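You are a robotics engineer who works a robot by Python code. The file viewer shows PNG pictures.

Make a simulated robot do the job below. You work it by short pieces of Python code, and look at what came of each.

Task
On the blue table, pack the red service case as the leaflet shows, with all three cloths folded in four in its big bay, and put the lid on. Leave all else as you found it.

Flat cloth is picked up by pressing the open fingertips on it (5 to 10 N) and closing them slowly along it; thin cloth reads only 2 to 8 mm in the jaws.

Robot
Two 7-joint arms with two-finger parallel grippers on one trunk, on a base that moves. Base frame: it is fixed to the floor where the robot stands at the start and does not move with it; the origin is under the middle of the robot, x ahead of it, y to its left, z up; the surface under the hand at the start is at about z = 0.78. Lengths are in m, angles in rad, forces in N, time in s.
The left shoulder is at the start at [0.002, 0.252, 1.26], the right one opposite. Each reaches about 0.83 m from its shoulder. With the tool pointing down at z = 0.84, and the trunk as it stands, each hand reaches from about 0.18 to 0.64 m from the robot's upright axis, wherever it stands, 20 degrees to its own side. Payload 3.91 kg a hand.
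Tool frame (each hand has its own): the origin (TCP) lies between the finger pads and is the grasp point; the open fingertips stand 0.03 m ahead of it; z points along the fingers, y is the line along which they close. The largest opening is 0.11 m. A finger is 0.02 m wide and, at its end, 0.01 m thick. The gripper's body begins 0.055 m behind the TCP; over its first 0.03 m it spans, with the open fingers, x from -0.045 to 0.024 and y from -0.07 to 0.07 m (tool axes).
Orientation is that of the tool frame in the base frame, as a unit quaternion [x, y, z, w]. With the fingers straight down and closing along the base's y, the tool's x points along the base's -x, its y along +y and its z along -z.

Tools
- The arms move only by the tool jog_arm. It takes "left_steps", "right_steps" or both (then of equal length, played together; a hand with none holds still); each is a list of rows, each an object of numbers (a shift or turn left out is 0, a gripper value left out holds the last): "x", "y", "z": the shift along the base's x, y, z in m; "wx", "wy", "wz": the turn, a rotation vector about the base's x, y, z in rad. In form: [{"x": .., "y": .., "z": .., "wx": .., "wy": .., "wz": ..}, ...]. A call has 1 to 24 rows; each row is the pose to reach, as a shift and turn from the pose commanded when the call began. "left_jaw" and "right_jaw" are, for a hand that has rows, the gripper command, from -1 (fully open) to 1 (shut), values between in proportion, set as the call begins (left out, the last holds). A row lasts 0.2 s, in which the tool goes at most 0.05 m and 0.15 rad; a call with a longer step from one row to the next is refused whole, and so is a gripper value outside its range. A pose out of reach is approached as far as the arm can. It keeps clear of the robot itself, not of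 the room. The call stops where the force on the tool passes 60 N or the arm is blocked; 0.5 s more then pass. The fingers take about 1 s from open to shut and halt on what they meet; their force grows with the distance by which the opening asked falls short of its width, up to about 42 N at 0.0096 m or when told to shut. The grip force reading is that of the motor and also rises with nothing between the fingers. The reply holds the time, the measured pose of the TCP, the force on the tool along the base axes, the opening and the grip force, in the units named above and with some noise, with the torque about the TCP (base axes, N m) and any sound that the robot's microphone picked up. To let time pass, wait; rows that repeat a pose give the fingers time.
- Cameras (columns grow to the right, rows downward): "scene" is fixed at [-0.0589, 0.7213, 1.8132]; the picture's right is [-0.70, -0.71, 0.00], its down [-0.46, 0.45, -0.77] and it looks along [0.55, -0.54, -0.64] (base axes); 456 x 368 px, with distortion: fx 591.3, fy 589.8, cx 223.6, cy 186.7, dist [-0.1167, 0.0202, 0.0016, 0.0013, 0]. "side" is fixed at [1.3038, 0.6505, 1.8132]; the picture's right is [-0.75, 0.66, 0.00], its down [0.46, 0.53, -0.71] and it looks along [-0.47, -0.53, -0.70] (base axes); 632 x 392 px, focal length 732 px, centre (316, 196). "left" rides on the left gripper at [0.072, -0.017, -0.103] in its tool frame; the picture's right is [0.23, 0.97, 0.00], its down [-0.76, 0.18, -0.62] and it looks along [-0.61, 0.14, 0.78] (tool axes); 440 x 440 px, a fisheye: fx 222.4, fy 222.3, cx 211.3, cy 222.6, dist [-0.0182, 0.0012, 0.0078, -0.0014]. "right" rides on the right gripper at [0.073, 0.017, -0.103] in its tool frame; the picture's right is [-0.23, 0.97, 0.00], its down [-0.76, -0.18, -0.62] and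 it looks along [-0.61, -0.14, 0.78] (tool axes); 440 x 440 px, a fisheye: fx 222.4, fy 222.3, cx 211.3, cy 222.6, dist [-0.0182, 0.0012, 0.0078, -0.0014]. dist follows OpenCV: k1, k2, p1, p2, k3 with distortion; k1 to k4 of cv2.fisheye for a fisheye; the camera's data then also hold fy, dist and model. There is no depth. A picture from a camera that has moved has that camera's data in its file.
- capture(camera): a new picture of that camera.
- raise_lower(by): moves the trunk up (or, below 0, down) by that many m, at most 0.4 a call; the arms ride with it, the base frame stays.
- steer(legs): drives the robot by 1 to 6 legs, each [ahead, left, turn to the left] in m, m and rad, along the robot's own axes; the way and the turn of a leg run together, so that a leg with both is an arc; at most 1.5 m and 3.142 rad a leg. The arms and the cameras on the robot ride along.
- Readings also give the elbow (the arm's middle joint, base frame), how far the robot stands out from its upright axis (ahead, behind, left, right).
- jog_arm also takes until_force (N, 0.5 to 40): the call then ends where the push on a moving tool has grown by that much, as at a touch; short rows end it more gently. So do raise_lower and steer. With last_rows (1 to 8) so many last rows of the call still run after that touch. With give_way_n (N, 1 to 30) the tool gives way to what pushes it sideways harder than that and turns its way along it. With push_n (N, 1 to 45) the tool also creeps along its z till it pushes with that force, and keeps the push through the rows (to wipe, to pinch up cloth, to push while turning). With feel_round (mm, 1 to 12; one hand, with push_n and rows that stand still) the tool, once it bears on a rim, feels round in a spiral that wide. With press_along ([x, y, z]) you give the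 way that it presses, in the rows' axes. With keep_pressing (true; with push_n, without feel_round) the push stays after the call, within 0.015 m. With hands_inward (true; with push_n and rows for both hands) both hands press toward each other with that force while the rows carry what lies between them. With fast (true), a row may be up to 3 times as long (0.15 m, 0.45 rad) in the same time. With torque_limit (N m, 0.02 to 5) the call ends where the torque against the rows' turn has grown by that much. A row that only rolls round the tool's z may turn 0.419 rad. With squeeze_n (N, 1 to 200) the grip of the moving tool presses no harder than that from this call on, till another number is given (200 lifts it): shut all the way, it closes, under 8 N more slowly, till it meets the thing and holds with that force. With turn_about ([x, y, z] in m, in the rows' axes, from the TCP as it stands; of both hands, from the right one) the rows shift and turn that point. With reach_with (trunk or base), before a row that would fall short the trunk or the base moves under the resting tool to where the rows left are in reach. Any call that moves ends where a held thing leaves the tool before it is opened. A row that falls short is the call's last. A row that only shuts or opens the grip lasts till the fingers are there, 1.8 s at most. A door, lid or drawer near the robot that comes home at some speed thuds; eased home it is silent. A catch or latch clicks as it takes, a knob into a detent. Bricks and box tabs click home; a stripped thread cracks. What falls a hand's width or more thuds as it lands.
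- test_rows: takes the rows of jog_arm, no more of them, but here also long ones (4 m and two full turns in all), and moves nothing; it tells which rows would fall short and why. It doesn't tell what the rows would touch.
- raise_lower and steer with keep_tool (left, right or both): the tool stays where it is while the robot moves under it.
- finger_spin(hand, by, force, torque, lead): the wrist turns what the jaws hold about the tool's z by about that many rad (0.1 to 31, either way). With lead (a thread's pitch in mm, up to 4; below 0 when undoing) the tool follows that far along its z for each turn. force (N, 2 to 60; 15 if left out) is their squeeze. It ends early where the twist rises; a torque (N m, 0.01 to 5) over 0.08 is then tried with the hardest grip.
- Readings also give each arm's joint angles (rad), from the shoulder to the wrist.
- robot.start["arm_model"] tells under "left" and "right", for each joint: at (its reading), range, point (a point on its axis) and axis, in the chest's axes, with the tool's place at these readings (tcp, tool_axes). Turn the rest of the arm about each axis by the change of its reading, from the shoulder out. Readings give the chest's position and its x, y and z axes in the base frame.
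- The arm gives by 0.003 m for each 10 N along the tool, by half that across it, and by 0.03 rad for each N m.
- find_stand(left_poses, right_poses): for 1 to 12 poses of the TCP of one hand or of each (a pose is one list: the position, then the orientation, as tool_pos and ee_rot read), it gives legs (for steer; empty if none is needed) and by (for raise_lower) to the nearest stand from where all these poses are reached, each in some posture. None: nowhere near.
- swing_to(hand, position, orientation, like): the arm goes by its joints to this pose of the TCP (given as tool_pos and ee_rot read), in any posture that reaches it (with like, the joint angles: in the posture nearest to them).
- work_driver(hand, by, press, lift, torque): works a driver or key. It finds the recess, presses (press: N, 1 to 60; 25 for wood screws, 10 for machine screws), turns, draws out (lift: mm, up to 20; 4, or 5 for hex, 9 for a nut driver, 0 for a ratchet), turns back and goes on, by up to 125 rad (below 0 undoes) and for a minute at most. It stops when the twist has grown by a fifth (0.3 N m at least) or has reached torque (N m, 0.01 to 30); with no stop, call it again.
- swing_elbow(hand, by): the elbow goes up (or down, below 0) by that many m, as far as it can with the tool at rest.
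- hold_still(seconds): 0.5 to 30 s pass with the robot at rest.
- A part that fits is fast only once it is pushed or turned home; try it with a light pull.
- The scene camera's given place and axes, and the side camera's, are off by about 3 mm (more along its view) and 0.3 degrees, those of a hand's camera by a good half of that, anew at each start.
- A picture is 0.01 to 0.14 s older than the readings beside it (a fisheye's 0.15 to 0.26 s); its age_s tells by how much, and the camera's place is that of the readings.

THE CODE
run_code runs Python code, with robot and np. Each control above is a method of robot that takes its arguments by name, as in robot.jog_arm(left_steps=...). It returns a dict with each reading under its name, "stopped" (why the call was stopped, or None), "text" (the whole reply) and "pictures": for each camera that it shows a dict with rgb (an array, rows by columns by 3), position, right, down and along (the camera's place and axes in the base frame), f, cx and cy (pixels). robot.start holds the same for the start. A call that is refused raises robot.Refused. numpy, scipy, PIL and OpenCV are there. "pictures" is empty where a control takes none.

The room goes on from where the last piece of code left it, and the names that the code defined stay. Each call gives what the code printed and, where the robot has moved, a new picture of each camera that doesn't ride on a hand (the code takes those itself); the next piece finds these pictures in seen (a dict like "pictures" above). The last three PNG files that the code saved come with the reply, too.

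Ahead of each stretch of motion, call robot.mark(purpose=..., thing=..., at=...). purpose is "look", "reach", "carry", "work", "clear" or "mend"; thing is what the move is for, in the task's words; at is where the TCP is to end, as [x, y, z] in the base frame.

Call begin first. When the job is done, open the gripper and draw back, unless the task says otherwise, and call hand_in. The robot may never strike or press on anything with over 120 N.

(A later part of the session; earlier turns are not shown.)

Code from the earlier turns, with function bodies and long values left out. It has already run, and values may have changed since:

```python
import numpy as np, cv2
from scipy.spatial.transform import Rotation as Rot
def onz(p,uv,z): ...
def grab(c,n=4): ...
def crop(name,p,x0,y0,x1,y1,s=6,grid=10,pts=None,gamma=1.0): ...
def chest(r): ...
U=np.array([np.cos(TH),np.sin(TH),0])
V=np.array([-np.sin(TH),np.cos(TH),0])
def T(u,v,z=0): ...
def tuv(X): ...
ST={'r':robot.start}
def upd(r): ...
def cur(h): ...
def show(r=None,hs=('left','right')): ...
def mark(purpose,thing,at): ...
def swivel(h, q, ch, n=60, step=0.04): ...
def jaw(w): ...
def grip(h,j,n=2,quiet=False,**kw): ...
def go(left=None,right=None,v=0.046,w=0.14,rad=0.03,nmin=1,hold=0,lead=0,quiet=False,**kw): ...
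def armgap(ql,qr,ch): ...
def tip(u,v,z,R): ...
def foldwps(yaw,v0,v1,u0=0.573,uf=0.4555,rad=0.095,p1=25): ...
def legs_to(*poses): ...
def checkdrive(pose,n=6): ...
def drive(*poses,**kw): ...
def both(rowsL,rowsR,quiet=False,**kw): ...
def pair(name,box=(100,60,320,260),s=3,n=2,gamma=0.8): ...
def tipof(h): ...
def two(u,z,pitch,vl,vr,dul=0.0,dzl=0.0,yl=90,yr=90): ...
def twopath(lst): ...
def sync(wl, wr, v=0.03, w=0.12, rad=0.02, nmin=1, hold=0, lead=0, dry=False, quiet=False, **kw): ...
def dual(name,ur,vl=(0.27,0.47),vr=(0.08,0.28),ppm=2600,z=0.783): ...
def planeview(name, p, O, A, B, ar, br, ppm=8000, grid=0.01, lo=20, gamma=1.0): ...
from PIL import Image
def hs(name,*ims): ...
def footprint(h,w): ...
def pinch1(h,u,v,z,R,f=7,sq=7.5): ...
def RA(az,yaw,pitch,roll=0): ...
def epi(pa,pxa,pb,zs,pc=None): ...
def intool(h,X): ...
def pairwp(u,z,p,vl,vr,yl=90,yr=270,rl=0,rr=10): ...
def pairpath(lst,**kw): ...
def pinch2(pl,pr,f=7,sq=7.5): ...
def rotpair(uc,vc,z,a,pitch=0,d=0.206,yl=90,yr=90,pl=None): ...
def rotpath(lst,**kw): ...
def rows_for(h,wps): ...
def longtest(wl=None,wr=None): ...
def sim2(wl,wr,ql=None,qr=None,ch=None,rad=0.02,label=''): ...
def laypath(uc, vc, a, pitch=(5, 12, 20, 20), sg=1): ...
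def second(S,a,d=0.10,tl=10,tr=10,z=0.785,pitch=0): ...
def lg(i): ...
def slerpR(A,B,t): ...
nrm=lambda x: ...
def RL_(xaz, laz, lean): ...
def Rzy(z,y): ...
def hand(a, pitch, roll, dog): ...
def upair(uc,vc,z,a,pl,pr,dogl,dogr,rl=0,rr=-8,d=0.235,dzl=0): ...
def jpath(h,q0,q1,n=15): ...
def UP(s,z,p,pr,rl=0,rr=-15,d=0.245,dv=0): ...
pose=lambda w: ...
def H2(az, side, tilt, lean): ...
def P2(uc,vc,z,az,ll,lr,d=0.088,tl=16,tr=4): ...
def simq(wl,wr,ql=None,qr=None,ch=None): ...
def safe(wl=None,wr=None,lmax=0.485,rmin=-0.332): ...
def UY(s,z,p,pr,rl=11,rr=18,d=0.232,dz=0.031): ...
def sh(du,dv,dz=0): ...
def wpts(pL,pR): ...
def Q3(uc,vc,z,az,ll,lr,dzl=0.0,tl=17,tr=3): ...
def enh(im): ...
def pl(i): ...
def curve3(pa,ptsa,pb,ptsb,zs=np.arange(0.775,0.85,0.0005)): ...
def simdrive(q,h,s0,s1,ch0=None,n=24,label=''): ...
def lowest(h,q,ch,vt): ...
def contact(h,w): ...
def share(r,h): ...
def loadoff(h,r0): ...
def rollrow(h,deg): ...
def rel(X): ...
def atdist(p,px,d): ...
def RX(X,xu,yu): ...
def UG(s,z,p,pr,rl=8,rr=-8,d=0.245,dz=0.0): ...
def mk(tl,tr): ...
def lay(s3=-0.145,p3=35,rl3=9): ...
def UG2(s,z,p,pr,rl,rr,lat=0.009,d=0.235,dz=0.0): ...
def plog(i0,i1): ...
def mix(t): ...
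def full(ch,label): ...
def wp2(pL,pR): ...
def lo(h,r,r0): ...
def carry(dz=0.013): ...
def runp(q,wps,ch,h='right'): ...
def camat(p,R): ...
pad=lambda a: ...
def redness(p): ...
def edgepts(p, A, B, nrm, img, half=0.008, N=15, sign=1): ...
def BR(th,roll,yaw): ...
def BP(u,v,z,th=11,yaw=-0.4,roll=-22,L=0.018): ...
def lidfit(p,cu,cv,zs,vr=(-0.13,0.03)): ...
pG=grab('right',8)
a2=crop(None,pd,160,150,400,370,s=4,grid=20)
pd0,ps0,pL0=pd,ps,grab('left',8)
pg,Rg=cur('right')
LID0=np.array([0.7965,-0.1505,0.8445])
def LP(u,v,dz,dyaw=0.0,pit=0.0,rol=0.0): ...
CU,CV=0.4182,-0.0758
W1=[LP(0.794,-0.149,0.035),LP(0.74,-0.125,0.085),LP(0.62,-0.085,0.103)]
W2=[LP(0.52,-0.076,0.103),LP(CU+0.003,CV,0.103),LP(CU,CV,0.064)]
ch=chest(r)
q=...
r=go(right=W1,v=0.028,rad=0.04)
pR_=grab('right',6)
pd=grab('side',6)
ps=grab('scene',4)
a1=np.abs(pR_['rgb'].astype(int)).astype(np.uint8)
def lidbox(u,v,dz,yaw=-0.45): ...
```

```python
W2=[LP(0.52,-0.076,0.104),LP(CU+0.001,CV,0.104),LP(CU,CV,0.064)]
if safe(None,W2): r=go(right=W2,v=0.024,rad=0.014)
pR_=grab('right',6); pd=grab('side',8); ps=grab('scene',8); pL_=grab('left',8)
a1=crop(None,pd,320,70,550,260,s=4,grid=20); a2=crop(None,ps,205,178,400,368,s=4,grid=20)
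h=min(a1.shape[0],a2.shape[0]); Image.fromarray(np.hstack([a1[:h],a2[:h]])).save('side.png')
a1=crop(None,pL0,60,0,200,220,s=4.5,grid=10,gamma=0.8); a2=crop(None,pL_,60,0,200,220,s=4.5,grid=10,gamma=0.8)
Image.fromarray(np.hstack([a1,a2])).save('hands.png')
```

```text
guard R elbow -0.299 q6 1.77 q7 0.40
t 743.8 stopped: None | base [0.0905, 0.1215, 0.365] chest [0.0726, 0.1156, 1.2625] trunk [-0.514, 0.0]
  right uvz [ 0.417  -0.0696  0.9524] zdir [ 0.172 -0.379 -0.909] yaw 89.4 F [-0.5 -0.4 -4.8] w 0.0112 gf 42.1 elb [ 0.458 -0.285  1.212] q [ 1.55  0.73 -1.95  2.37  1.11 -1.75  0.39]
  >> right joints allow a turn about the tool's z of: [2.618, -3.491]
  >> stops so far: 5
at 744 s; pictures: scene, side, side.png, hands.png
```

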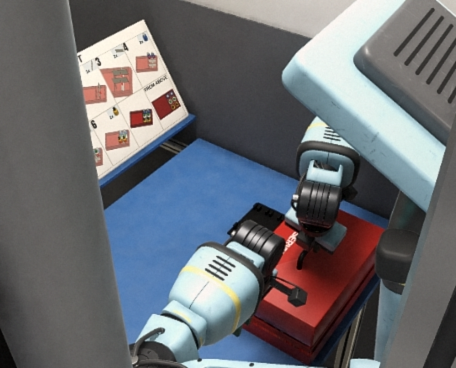

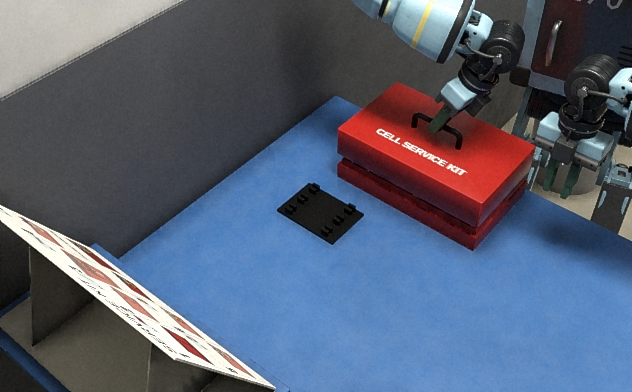

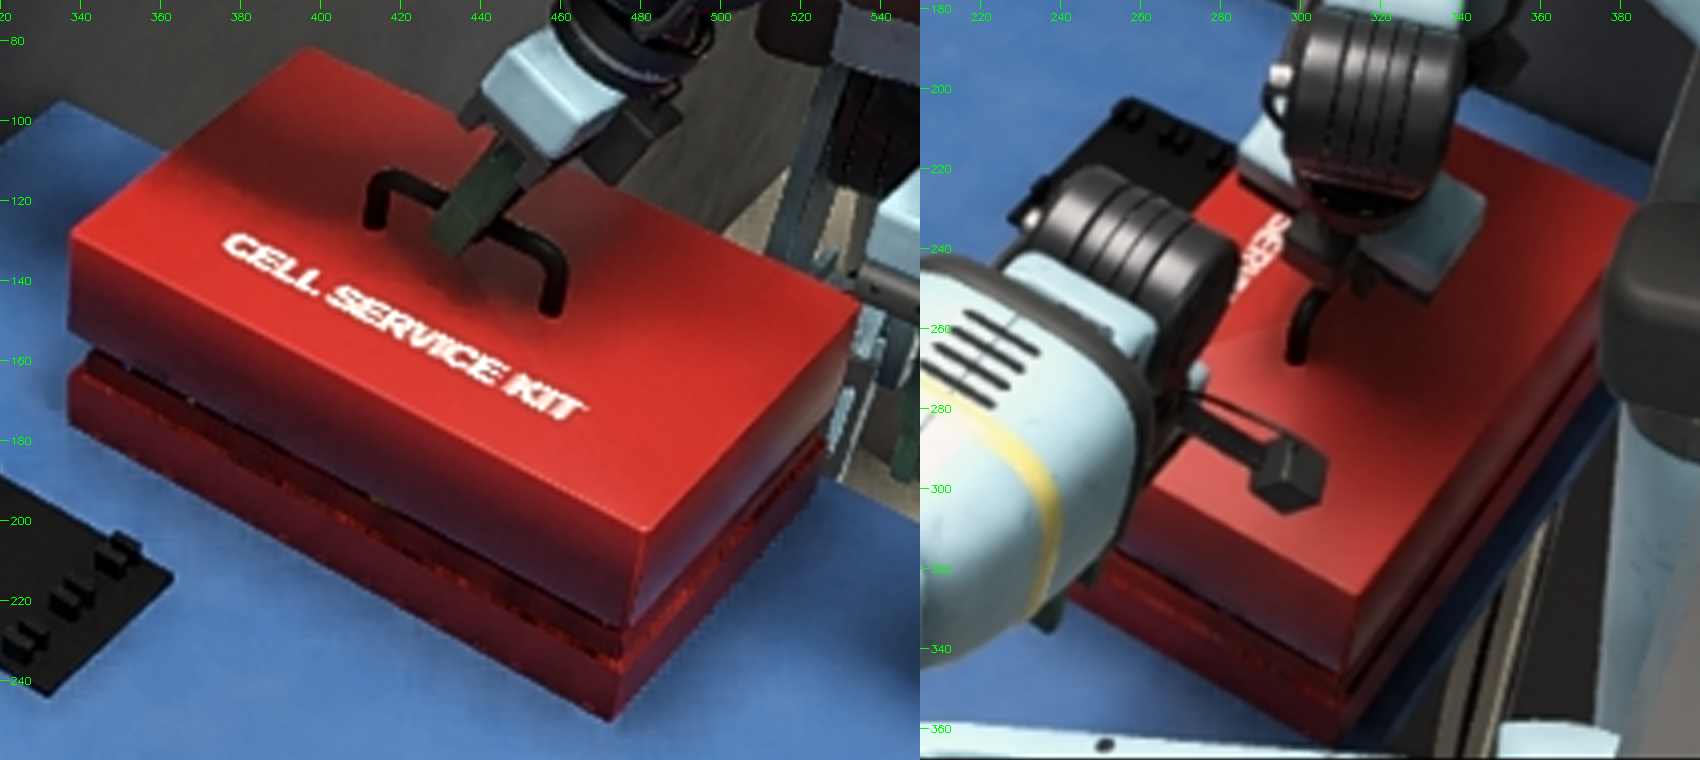

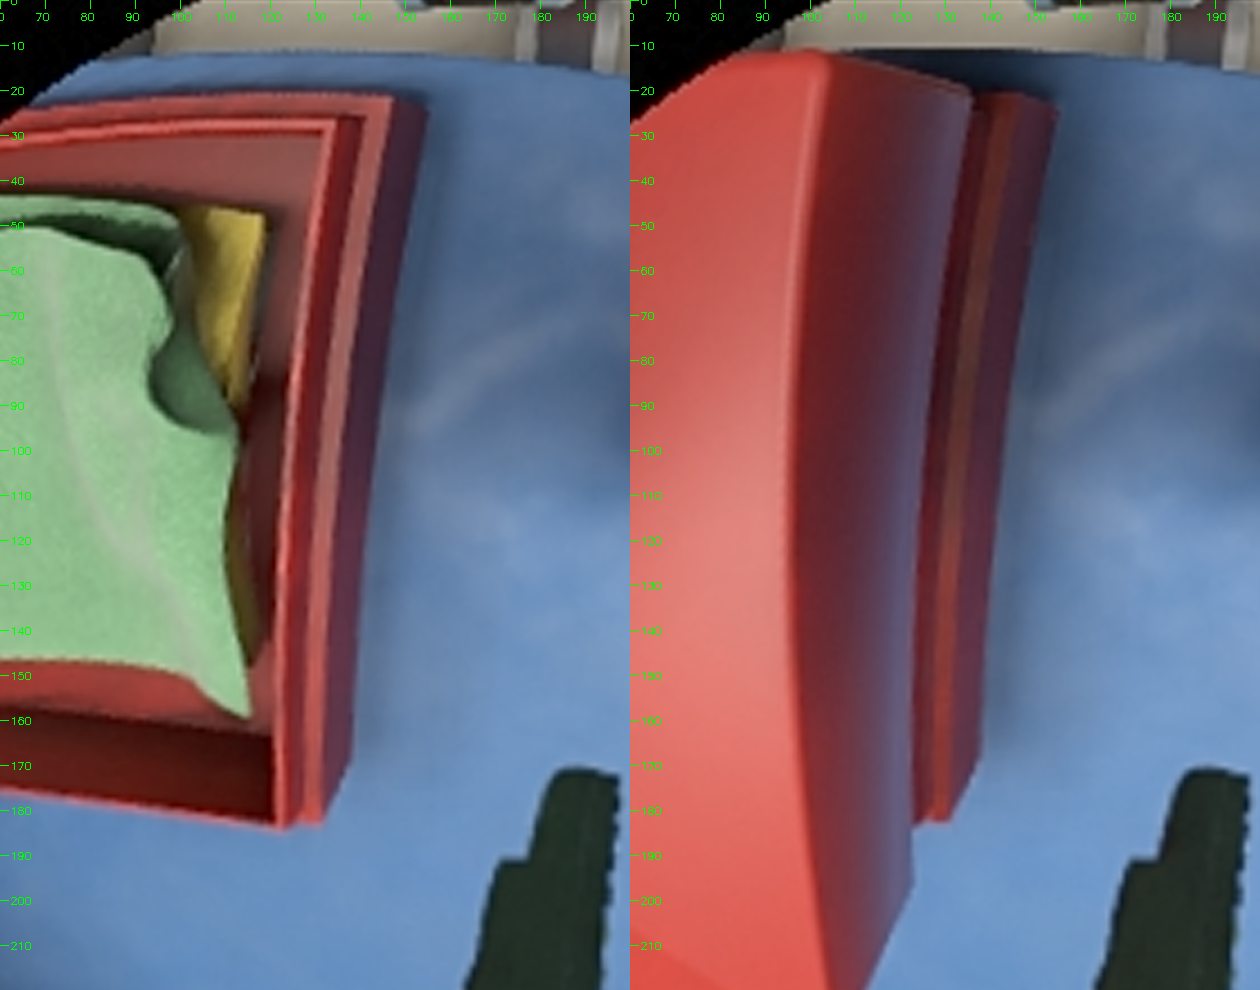

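```python
s=14
t=[crop(None,pL_,122,8,162,38,s=s,grid=5,gamma=0.7),crop(None,pL_,108,163,148,205,s=s,grid=5,gamma=0.7)[:,:],crop(None,ps,295,322,335,368,s=s,grid=5,gamma=0.6)]
b=[crop(None,pd,325,122,365,182,s=s,grid=5,gamma=0.6),crop(None,pd,457,196,497,256,s=s,grid=5,gamma=0.6),crop(None,pd,505,138,545,198,s=s,grid=5,gamma=0.6)]
def padH(a,H): return np.vstack([a[:H],np.zeros((max(0,H-a.shape[0]),a.shape[1],3),np.uint8)])
Image.fromarray(np.hstack([padH(a,644) for a in t])).save('o.png'); Image.fromarray(np.hstack([padH(a,840) for a in b])).save('o2.png')
```

```text
at 744 s; pictures: o.png, o2.png
```

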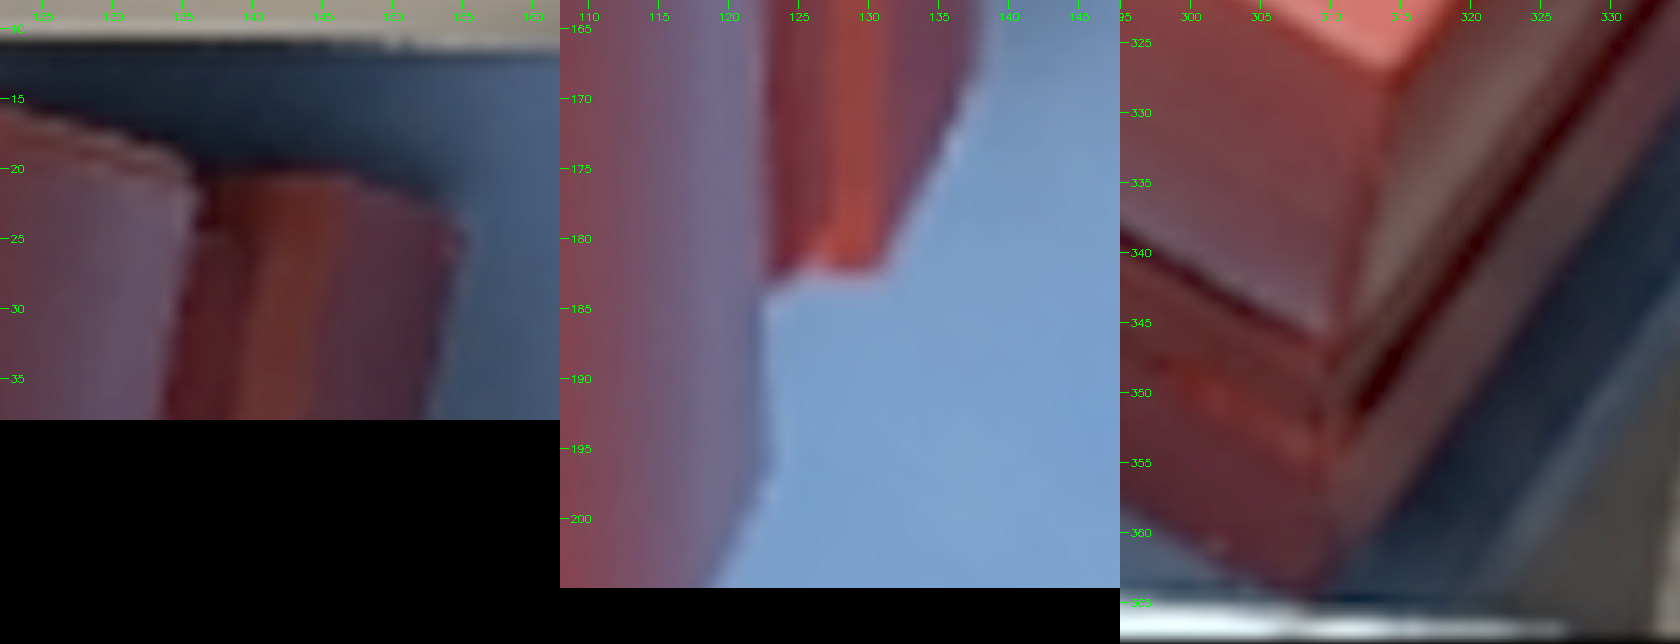

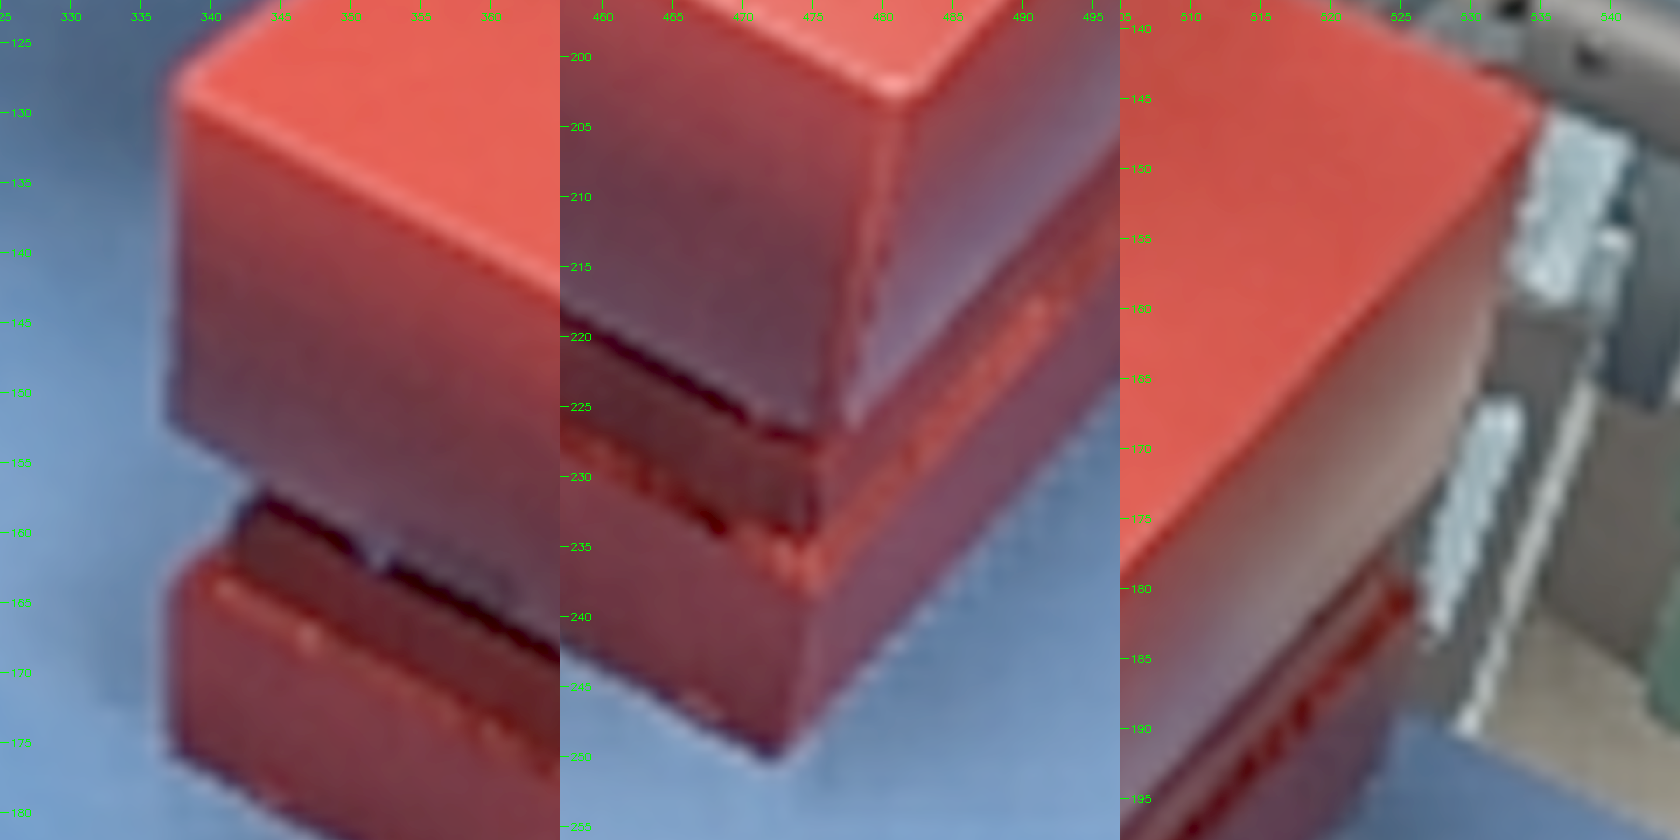

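```python
from scipy.optimize import brentq,least_squares
def pair(p,a_,b_,Wd=0.197):
    f=lambda z:np.linalg.norm(onz(p,[a_],z)[0]-onz(p,[b_],z)[0])-Wd; z=brentq(f,0.7,0.95); return np.round(tuv(onz(p,[a_],z)[0]),4),np.round(tuv(onz(p,[b_],z)[0]),4)
print('ledge',pair(pL_,(146.8,20.8),(131.3,182.7))); print('base ',pair(pL_,(155.3,23.6),(138.3,168.5))); print('lid b',pair(pL_,(136.2,19.8),(123.2,196.8)))
# vertical edges in the fixed cameras: sideways offset of lid corner from case corner
def side_off(p,top,bot,zt,zb):
    A=tuv(onz(p,[top],zt)[0]); B=tuv(onz(p,[bot],zb)[0]); d=B[:2]-tuv(p['position'])[:2]; d/=np.linalg.norm(d); nr=np.array([-d[1],d[0]]); return np.round(nr,2),round((A[:2]-B[:2])@nr*1000,1)
print('side FR',side_off(pd,(337.0,152.5),(337.0,175.8),0.846,0.78))
print('side FL',side_off(pd,(476.8,227.3),(472.8,250.6),0.846,0.78))
print('side NL',side_off(pd,(529.0,170.5),(524.0,190.5),0.846,0.78))
print('scene NL',side_off(ps,(310.8,346.7),(308.9,364.5),0.846,0.78))
print('tops',[np.round(tuv(onz(pd,[px],0.9095)[0]),4) for px in[(337.2,127.5),(481,202.7),(535.3,145.8)]],'base',[np.round(tuv(onz(pd,[px],0.7815)[0]),4) for px in[(337,175.8),(472.8,250.6),(524,190.5)]])
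```

```text
ledge (array([0.3111, 0.085 , 0.8148]), array([0.5081, 0.0859, 0.8148]))
base  (array([0.3105, 0.0849, 0.7799]), array([0.5075, 0.086 , 0.7799]))
lid b (array([0.3133, 0.0837, 0.8425]), array([0.5103, 0.0833, 0.8425]))
side FR (array([ 0.61, -0.79]), np.float64(1.3))
side FL (array([ 0.37, -0.93]), np.float64(2.3))
side NL (array([ 0.31, -0.95]), np.float64(1.1))
scene NL (array([0.93, 0.38]), np.float64(2.2))
tops [array([ 0.5143, -0.2353,  0.9095]), array([0.5159, 0.0854, 0.9095]), array([0.3184, 0.0866, 0.9095])] base [array([ 0.5132, -0.2334,  0.7815]), array([0.5116, 0.0886, 0.7815]), array([0.3063, 0.0848, 0.7815])]
at 744 s; pictures: none, as the robot has not moved
```

```python
pc,Rc=cur('right'); print(tuv(pc),tuv(LP(CU,CV,0.064)[0]),np.degrees((Rc*LP(CU,CV,0.064)[1].inv()).as_rotvec()))
Dz=Rot.from_euler('z',np.radians(0.38)); rows=[]
for i,dz in enumerate([0.003,0.007,0.011,0.015,0.019,0.023,0.026,0.029,0.032]):
    k=min(1,(i+1)/2); d=T(-0.0013*k,0.0015*k,-dz); rows.append(dict(x=float(d[0]),y=float(d[1]),z=float(d[2]),wz=float(np.radians(0.38)*k)))
mark('carry','lid',pc+T(-0.0013,0.0015,-0.028))
r=upd(robot.jog_arm(right_steps=rows,until_force=11)); show(r,['right']); print('went',tuv(cur('right')[0]-pc),'torque',tuv(r['right_torque']))
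pd=grab('side',8); ps=grab('scene',8); pL_=grab('left',8)
a1=crop(None,pd,320,70,550,260,s=4,grid=20,gamma=0.7); a2=crop(None,ps,205,178,400,368,s=4,grid=20,gamma=0.7)
h=min(a1.shape[0],a2.shape[0]); Image.fromarray(np.hstack([a1[:h],a2[:h]])).save('side.png')
crop('hands.png',pL_,60,0,200,220,s=4.5,grid=10,gamma=0.8);
```

```text
[ 0.417  -0.0696  0.9524] [ 0.4168 -0.0705  0.9525] [ 0.0772 -0.0982 -0.051 ]
t 746.4 stopped: stopped in row 9 (right hand): the force on the tool changed by as much as was asked; the commanded pose now lies on the row's line, as far along as the tool got | base [0.0905, 0.1215, 0.365] chest [0.0725, 0.1158, 1.2623] trunk [-0.514, 0.0]
  right uvz [ 0.4156 -0.0681  0.9242] zdir [ 0.175 -0.379 -0.908] yaw 90.1 F [-0.6  0.1 -2.8] w 0.0112 gf 41.7 elb [ 0.458 -0.279  1.195] q [ 1.5   0.71 -1.99  2.32  1.04 -1.72  0.39]
  >> right joints allow a turn about the tool's z of: [2.793, -3.665]
  >> stops so far: 5
  >> stopped in row 9 (right hand): the force on the tool changed by as much as was asked; the commanded pose now lies on the row's line, as far along as the tool got
went [-0.0015  0.0016 -0.0282] torque [-0.0589 -0.0513  0.03  ]
at 746 s; pictures: scene, side, side.png, hands.png
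```

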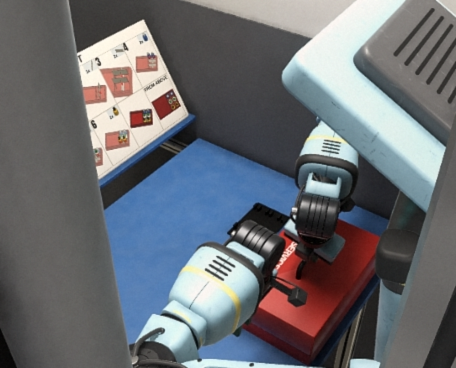

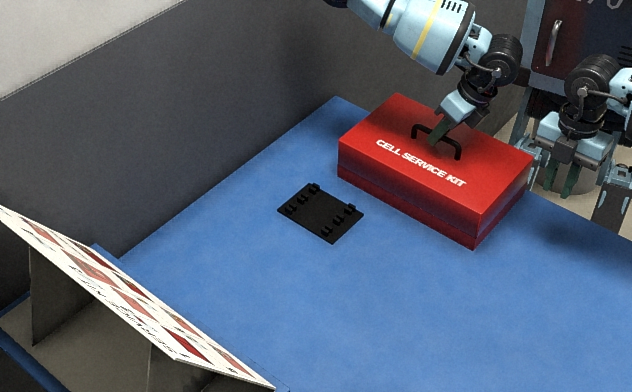

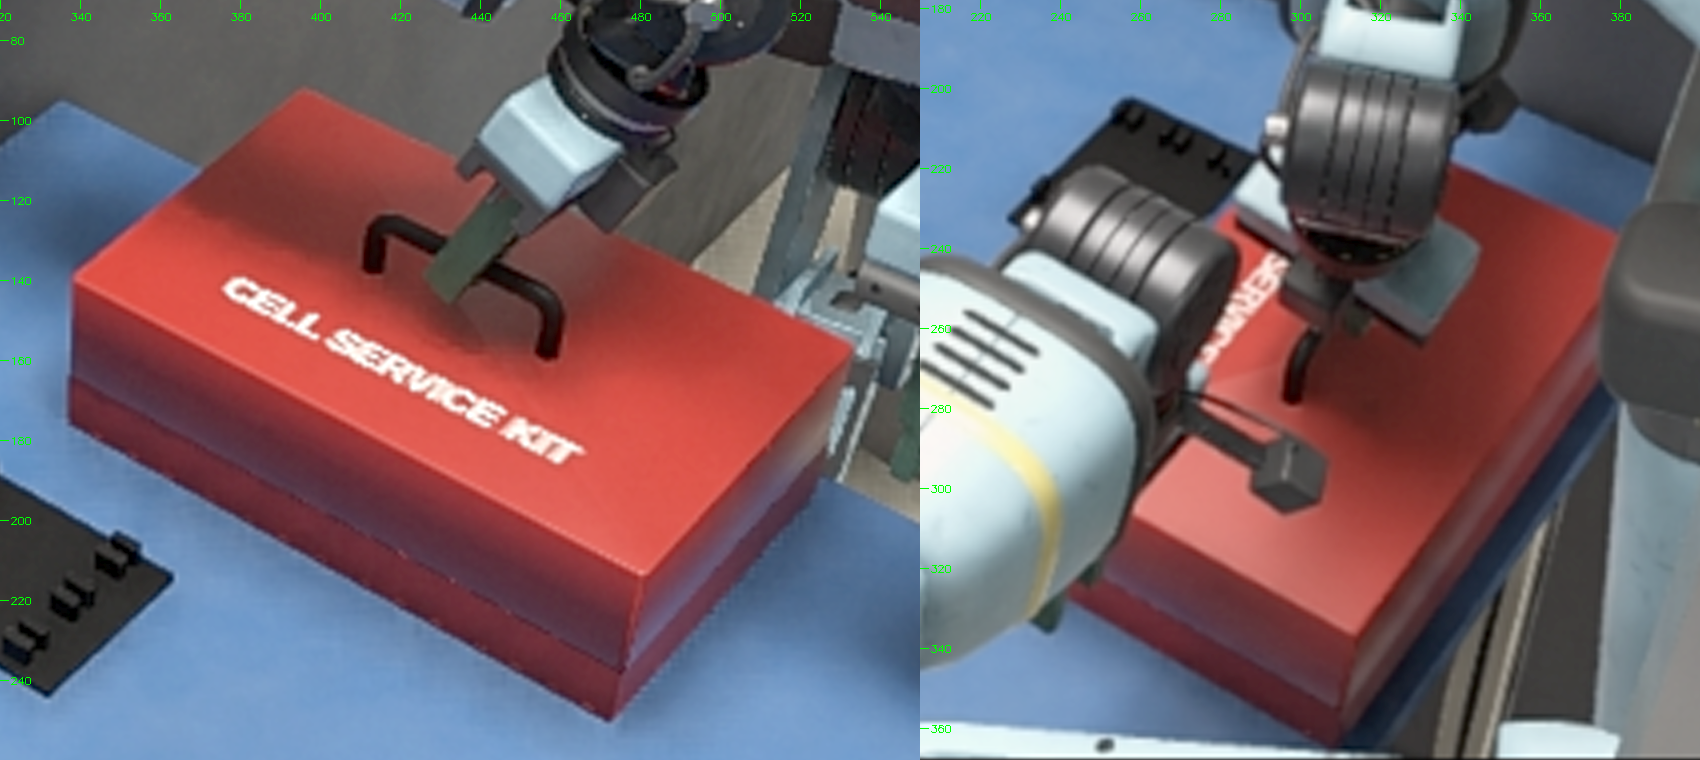

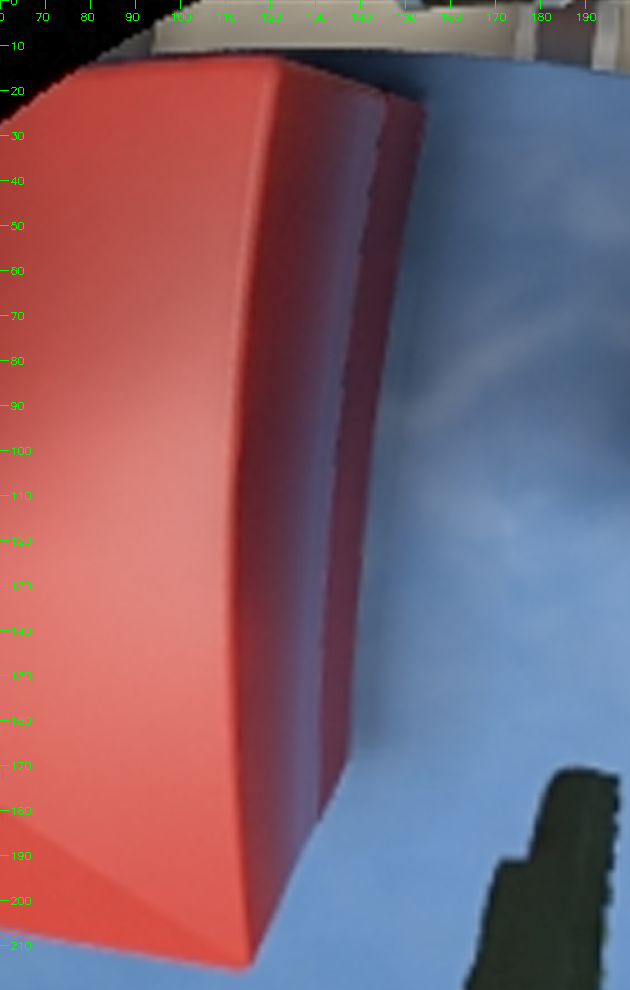

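```python
pc2,Rc2=cur('right')
mark('work','lid',pc2+T(0,0,-0.001))
rows=[dict(z=-0.0015*(i+1)) for i in range(6)]
r=upd(robot.jog_arm(right_steps=rows,until_force=22)); show(r,['right']); print('went',tuv(cur('right')[0]-pc2),'torque',tuv(r['right_torque']))
pL1=pL_; pL_=grab('left',8); pd1=pd; pd=grab('side',8)
Image.fromarray(np.hstack([crop(None,pL1,100,5,170,200,s=5,grid=10,gamma=0.8),crop(None,pL_,100,5,170,200,s=5,grid=10,gamma=0.8)])).save('hands.png')
crop('side.png',pd,325,85,540,258,s=6,grid=20,gamma=0.7);
```

```text
t 748.2 stopped: stopped in row 6 (right hand): the force on the tool changed by as much as was asked; the commanded pose now lies on the row's line, as far along as the tool got | base [0.0905, 0.1216, 0.365] chest [0.0726, 0.1158, 1.2623] trunk [-0.514, 0.0]
  right uvz [ 0.4159 -0.0683  0.9242] zdir [ 0.176 -0.378 -0.909] yaw 90.0 F [-0.4 -0.3 -3.3] w 0.0112 gf 42.0 elb [ 0.458 -0.279  1.195] q [ 1.49  0.71 -1.99  2.32  1.03 -1.72  0.39]
  >> right joints allow a turn about the tool's z of: [2.793, -3.665]
  >> stops so far: 5
  >> stopped in row 6 (right hand): the force on the tool changed by as much as was asked; the commanded pose now lies on the row's line, as far along as the tool got
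went [ 0.0004 -0.0003  0.    ] torque [-0.0928 -0.137   0.05  ]
at 748 s; pictures: scene, side, hands.png, side.png
```

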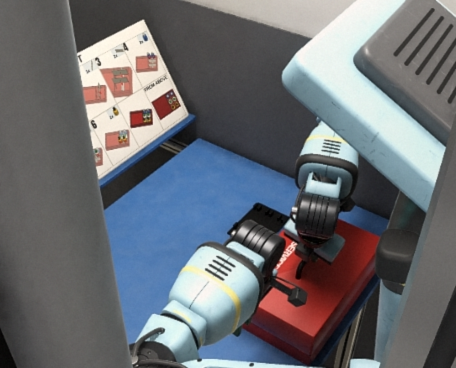

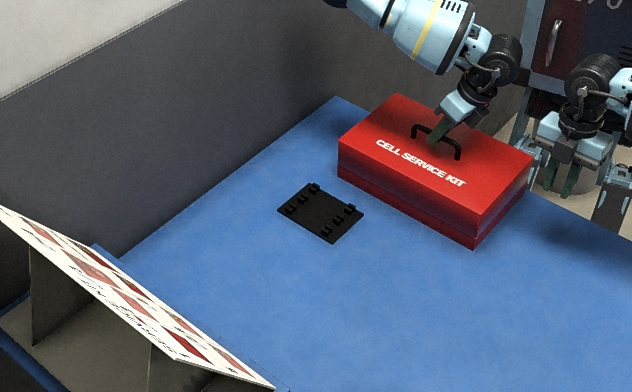

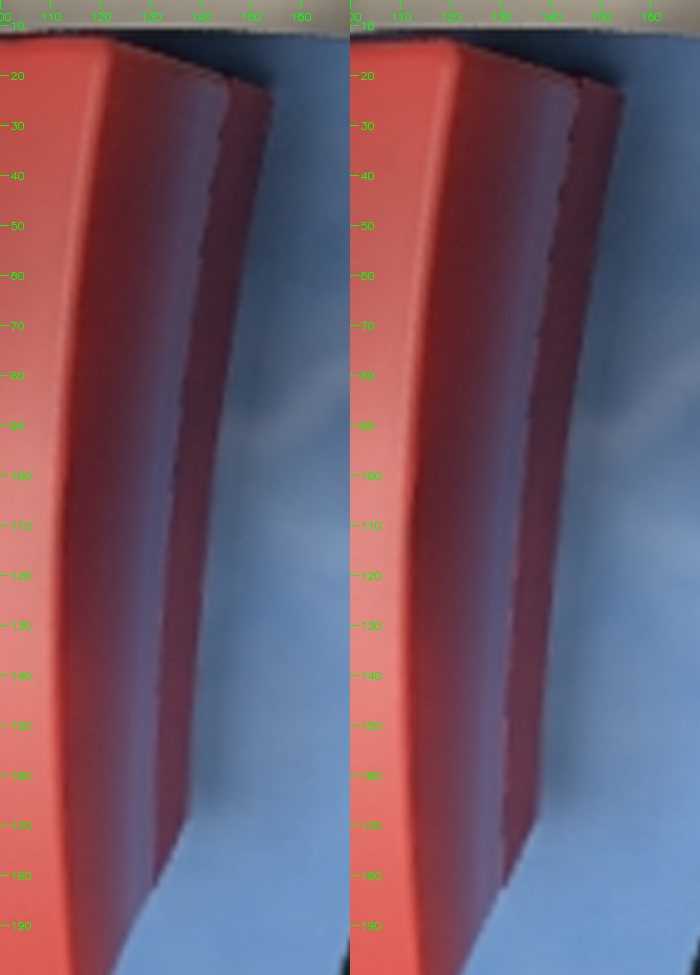

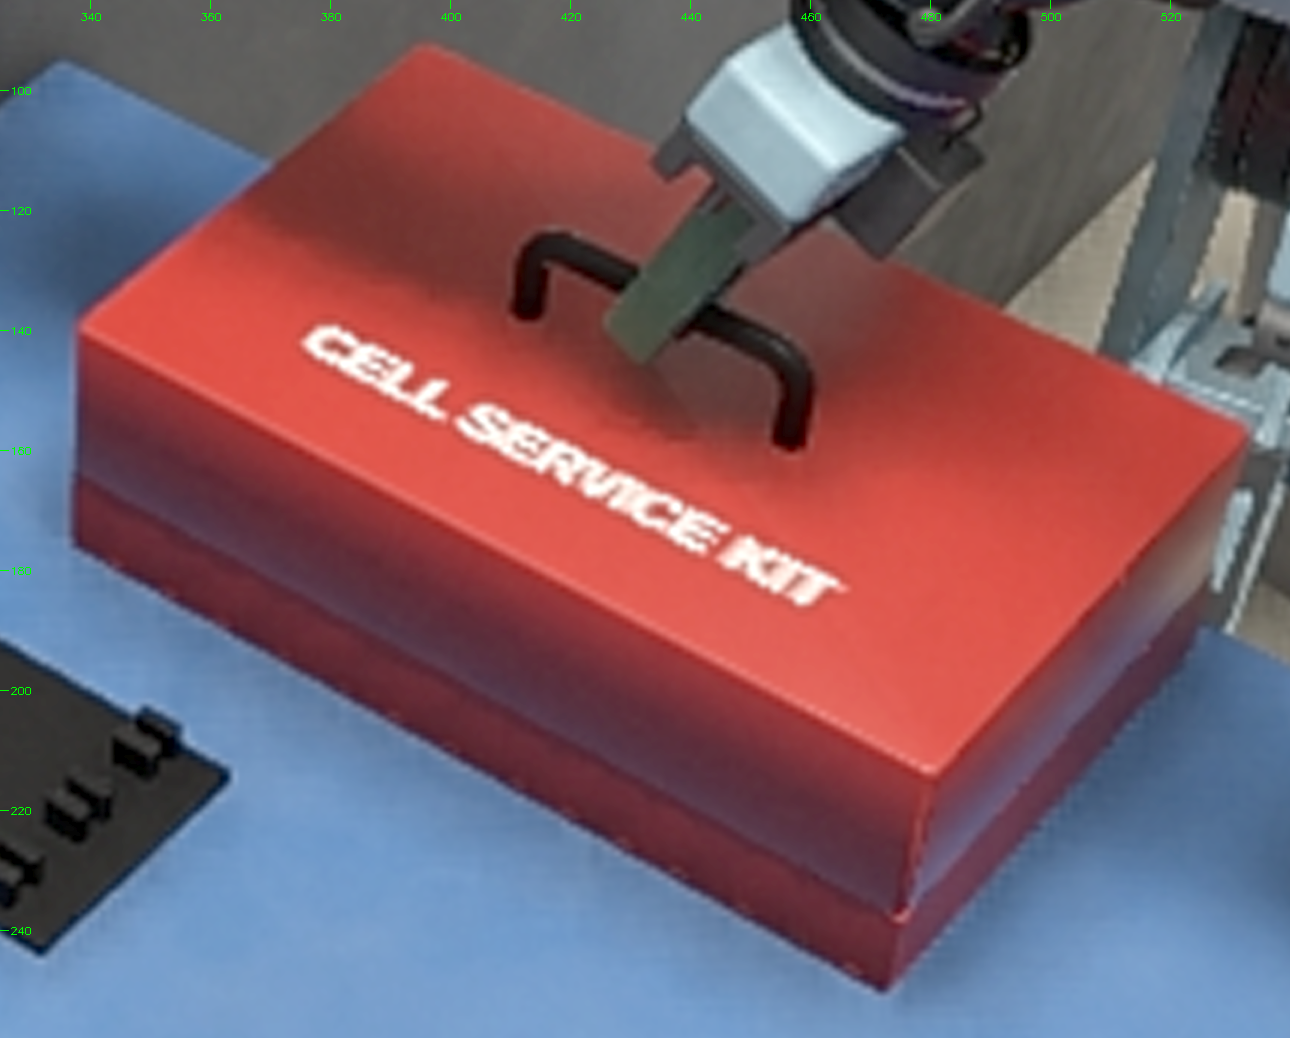

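```python
pr0,Rr0=cur('right'); pl0,Rl0=cur('left')
wr=[(pr0-Rr0.apply([0,0,0.02])+T(0.003,-0.004,0.02),Rr0),(pr0+T(0.045,0.005,0.085),BR(16,-20,0)),(pr0+T(0.10,0.0,0.115),BR(24,-16,0))]
Rp=RA(0,0,18,14); wl=[(pl0+T(0.015,0.012,0.01),slerpR(Rl0,Rp,0.2)),(tip(0.485,0.215,0.955,slerpR(Rl0,Rp,0.65)),slerpR(Rl0,Rp,0.65)),(tip(0.53,0.235,0.975,Rp),Rp)]
q1,q2=sim2(wl,wr); ok=safe(wl,wr); t=longtest(wl,wr)
r=ST['r']; ch=chest(r)
print('swivel reach now: left %.3f right %.3f'%(max(s[1][1] for s in swivel('left',np.array(r['left_joint angles']),ch,n=50)),min(s[1][1] for s in swivel('right',np.array(r['right_joint angles']),ch,n=50))), 'at end right %.3f'%min(s[1][1] for s in swivel('right',q2,ch,n=50)))
mark('clear','lid',wr[-1][0])
r=grip('right',jaw(0.055),n=1)
```

```text
gap 0.044 (3, 1, 0.0)
    left elb v[0.472,0.478] end [0.368 0.475 1.225] err 0.0000 mg j6 0.41 q [ 1.6   0.26 -1.71  1.8   1.08 -1.6   1.34] post 0.067
    right elb v[-0.318,-0.280] end [ 0.443 -0.318  1.269] err 0.0000 mg j4 0.13 q [ 1.76  0.85 -1.85  2.32  1.08 -1.71  0.17] 
guard L elbow 0.478 ext 0.543 post 0.067 q6 1.60 q7 1.54
guard R elbow -0.318 q6 1.77 q7 0.40
TEST: every row is in reach
swivel reach now: left 0.472 right -0.304 at end right -0.325
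t 748.9 stopped: None | base [0.0905, 0.1215, 0.365] chest [0.0725, 0.1157, 1.2624] trunk [-0.514, 0.0]
  right uvz [ 0.4163 -0.0681  0.9244] zdir [ 0.176 -0.378 -0.909] yaw 90.0 F [-0.6 -0.4  0. ] w 0.0549 gf 0.1 elb [ 0.457 -0.28   1.195] q [ 1.49  0.71 -1.99  2.32  1.03 -1.72  0.39]
  >> right joints allow a turn about the tool's z of: [2.793, -3.665]
  >> stops so far: 5
at 749 s; pictures: scene, side
```

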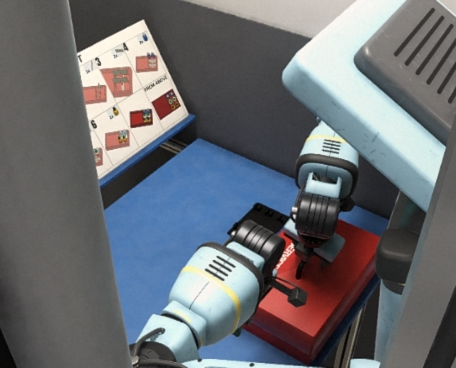

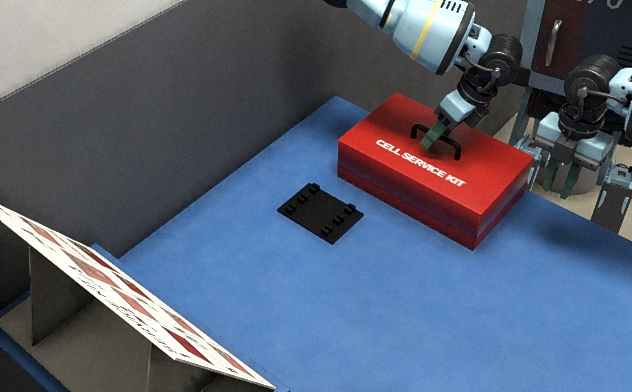

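```python
pr0,Rr0=cur('right')
wr=[(pr0-Rr0.apply([0,0,0.02])+T(0.003,-0.004,0.02),Rr0),(pr0+T(0.045,0.006,0.085),BR(17,-22,0)),(pr0+T(0.10,0.004,0.112),BR(26,-21,0))]
Rp=RA(0,0,20,18); wl=[(pl0+T(0.015,0.010,0.008),slerpR(Rl0,Rp,0.2)),(tip(0.49,0.215,0.945,slerpR(Rl0,Rp,0.65)),slerpR(Rl0,Rp,0.65)),(tip(0.54,0.24,0.96,Rp),Rp)]
sim2(wl,wr)
mark('clear','lid',wr[-1][0])
if safe(wl,wr): r=sync(wl,wr,v=0.028,rad=0.025,left_jaw=jaw(0.06))
pd=grab('side',6); ps=grab('scene',6)
Image.fromarray(pd['rgb']).resize((1264,784),Image.BICUBIC).save('side.png')
st=robot.start['pictures']
Image.fromarray(np.hstack([st['scene']['rgb'],ps['rgb']])).resize((1824,736),Image.BICUBIC).save('scene.png')
Image.fromarray(st['side']['rgb']).resize((1264,784),Image.BICUBIC).save('o.png')
```

```text
gap 0.041 (1, 1, 0.38)
    left elb v[0.463,0.472] end [0.371 0.463 1.221] err 0.0000 mg j6 0.40 q [ 1.59  0.22 -1.77  1.75  1.02 -1.6   1.33] post 0.067
    right elb v[-0.293,-0.280] end [ 0.457 -0.293  1.279] err 0.0000 mg j4 0.13 q [ 1.8   0.76 -1.93  2.29  1.09 -1.76  0.26] 
guard L elbow 0.472 ext 0.537 post 0.067 q6 1.60 q7 1.54
guard R elbow -0.293 q6 1.77 q7 0.40
8 rows every row is in reach
t 751.0 stopped: None | base [0.0905, 0.1215, 0.365] chest [0.0728, 0.1158, 1.2623] trunk [-0.514, 0.0]
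  left uvz [0.53   0.2317 0.9872] zdir [ 0.34   0.294 -0.893] yaw 0.1 F [-0.3 -0.1  0.7] w 0.0598 gf 0.1 elb [0.371 0.463 1.22 ] q [ 1.59  0.22 -1.76  1.75  1.02 -1.61  1.33]
  right uvz [ 0.5157 -0.0648  1.0364] zdir [ 0.411 -0.355 -0.84 ] yaw 90.0 F [-0.5 -0.2 -0.4] w 0.0549 gf 0.1 elb [ 0.456 -0.294  1.279] q [ 1.81  0.77 -1.93  2.3   1.08 -1.76  0.26]
  >> left joints allow a turn about the tool's z of: [4.538, -2.094]
  >> right joints allow a turn about the tool's z of: [2.793, -3.491]
  >> stops so far: 5
at 751 s; pictures: scene, side, side.png, scene.png, o.png
```

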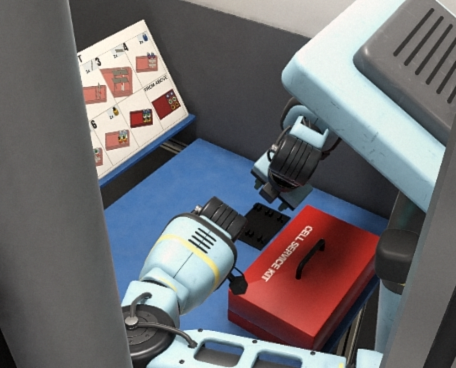

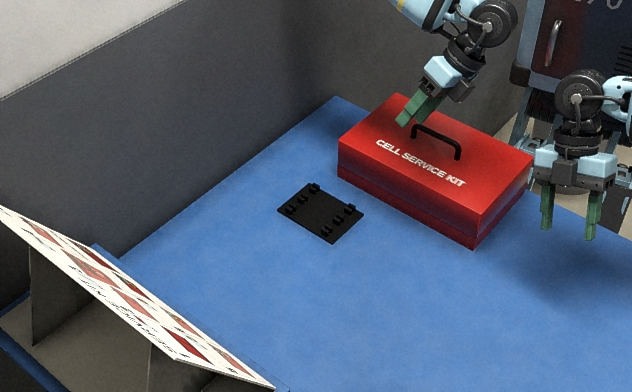

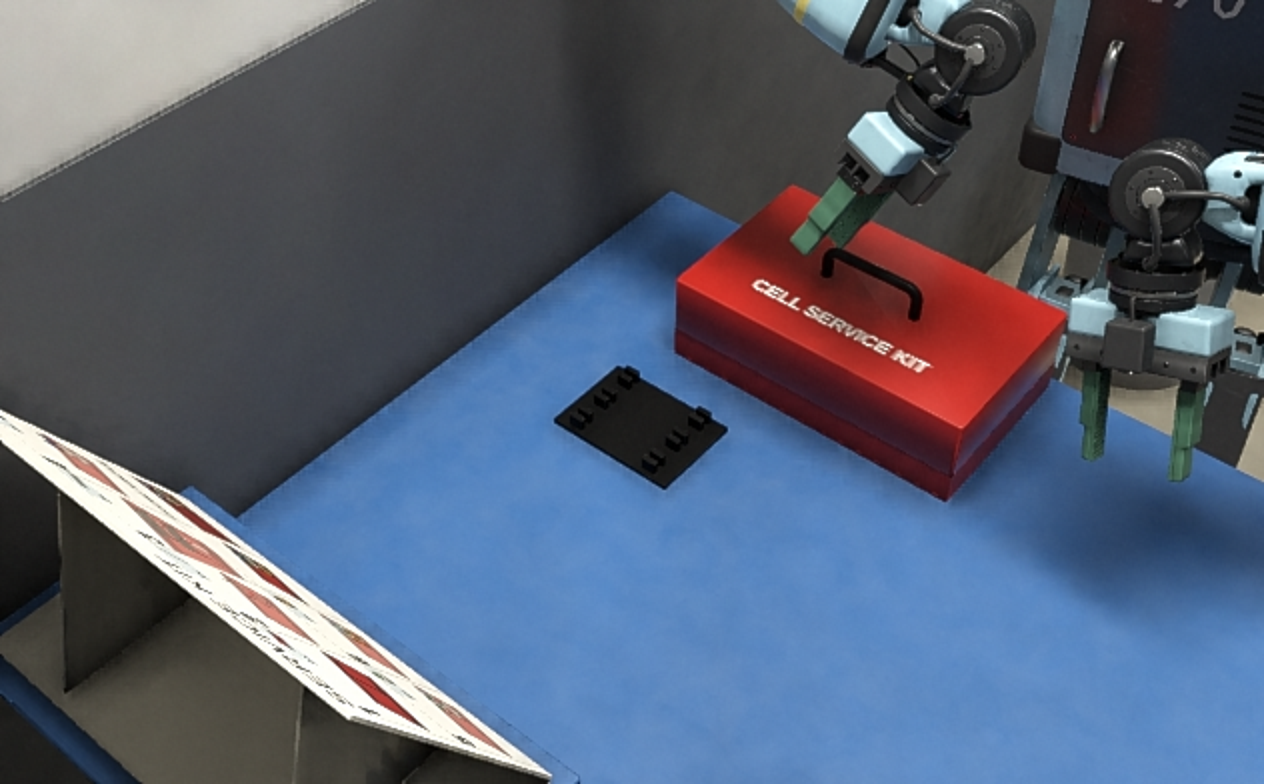

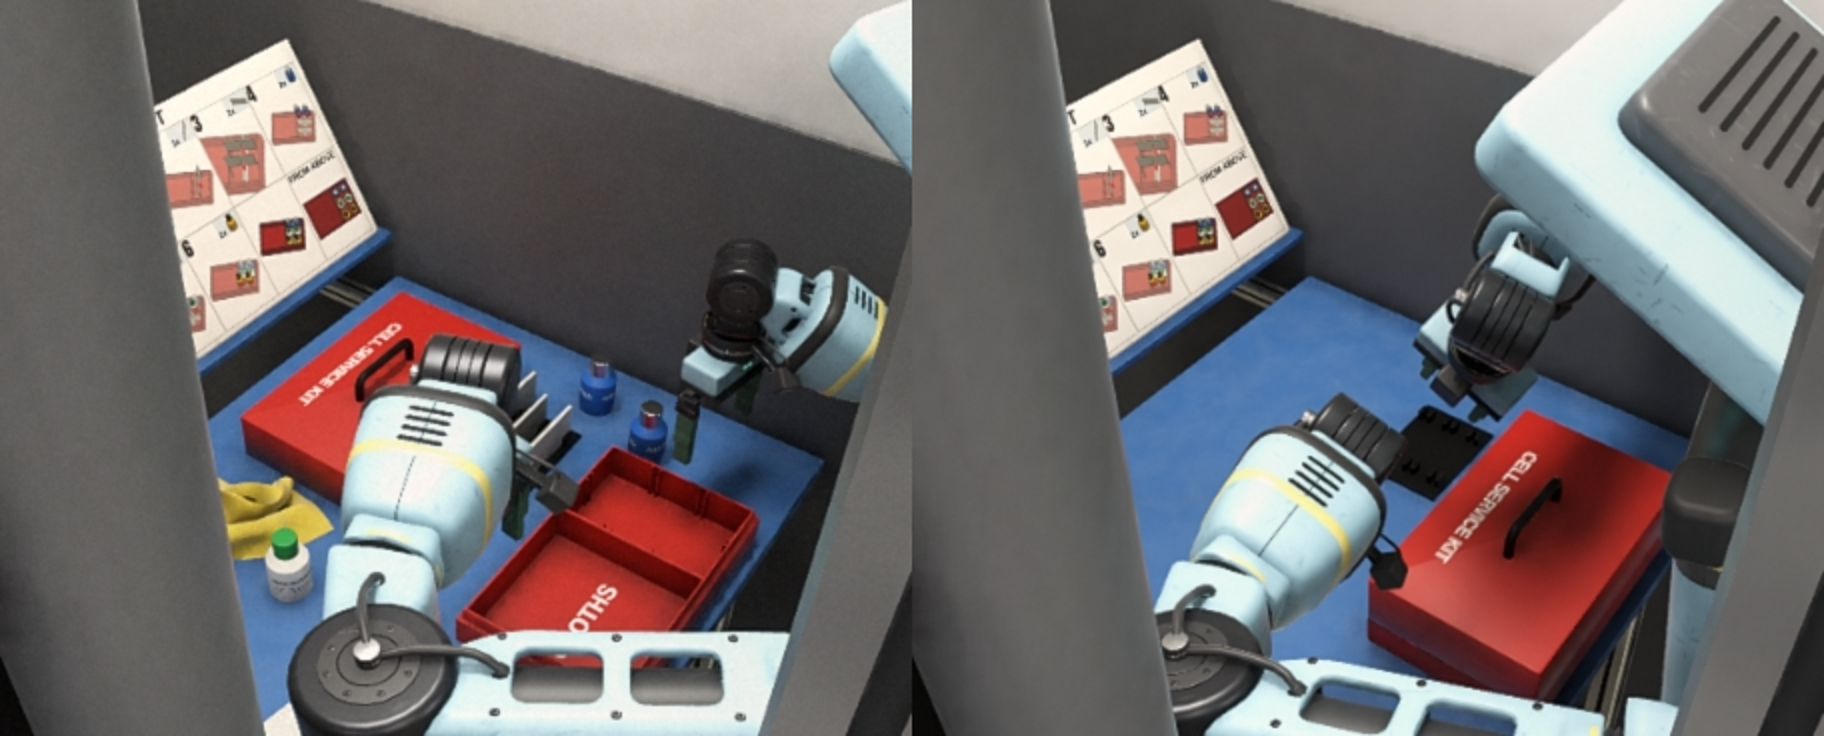

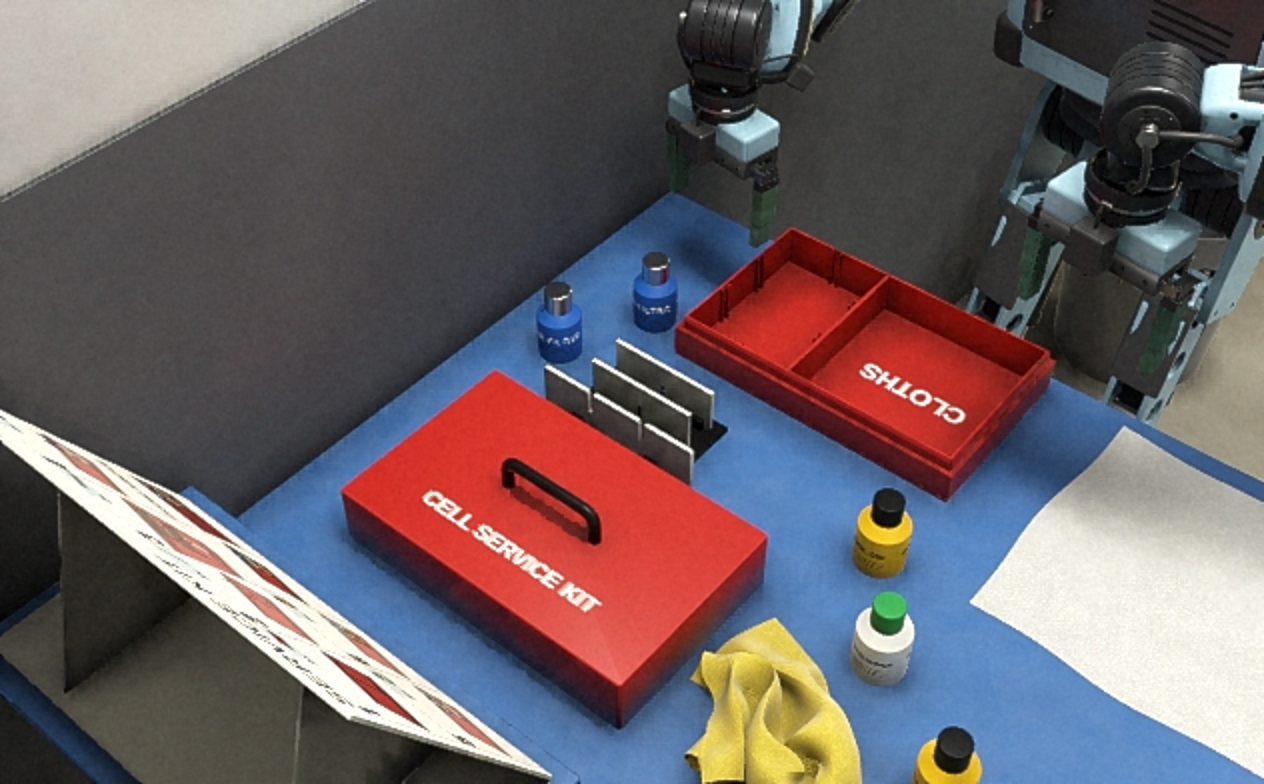

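Request:
hand_in()

```text
Handed in.
```

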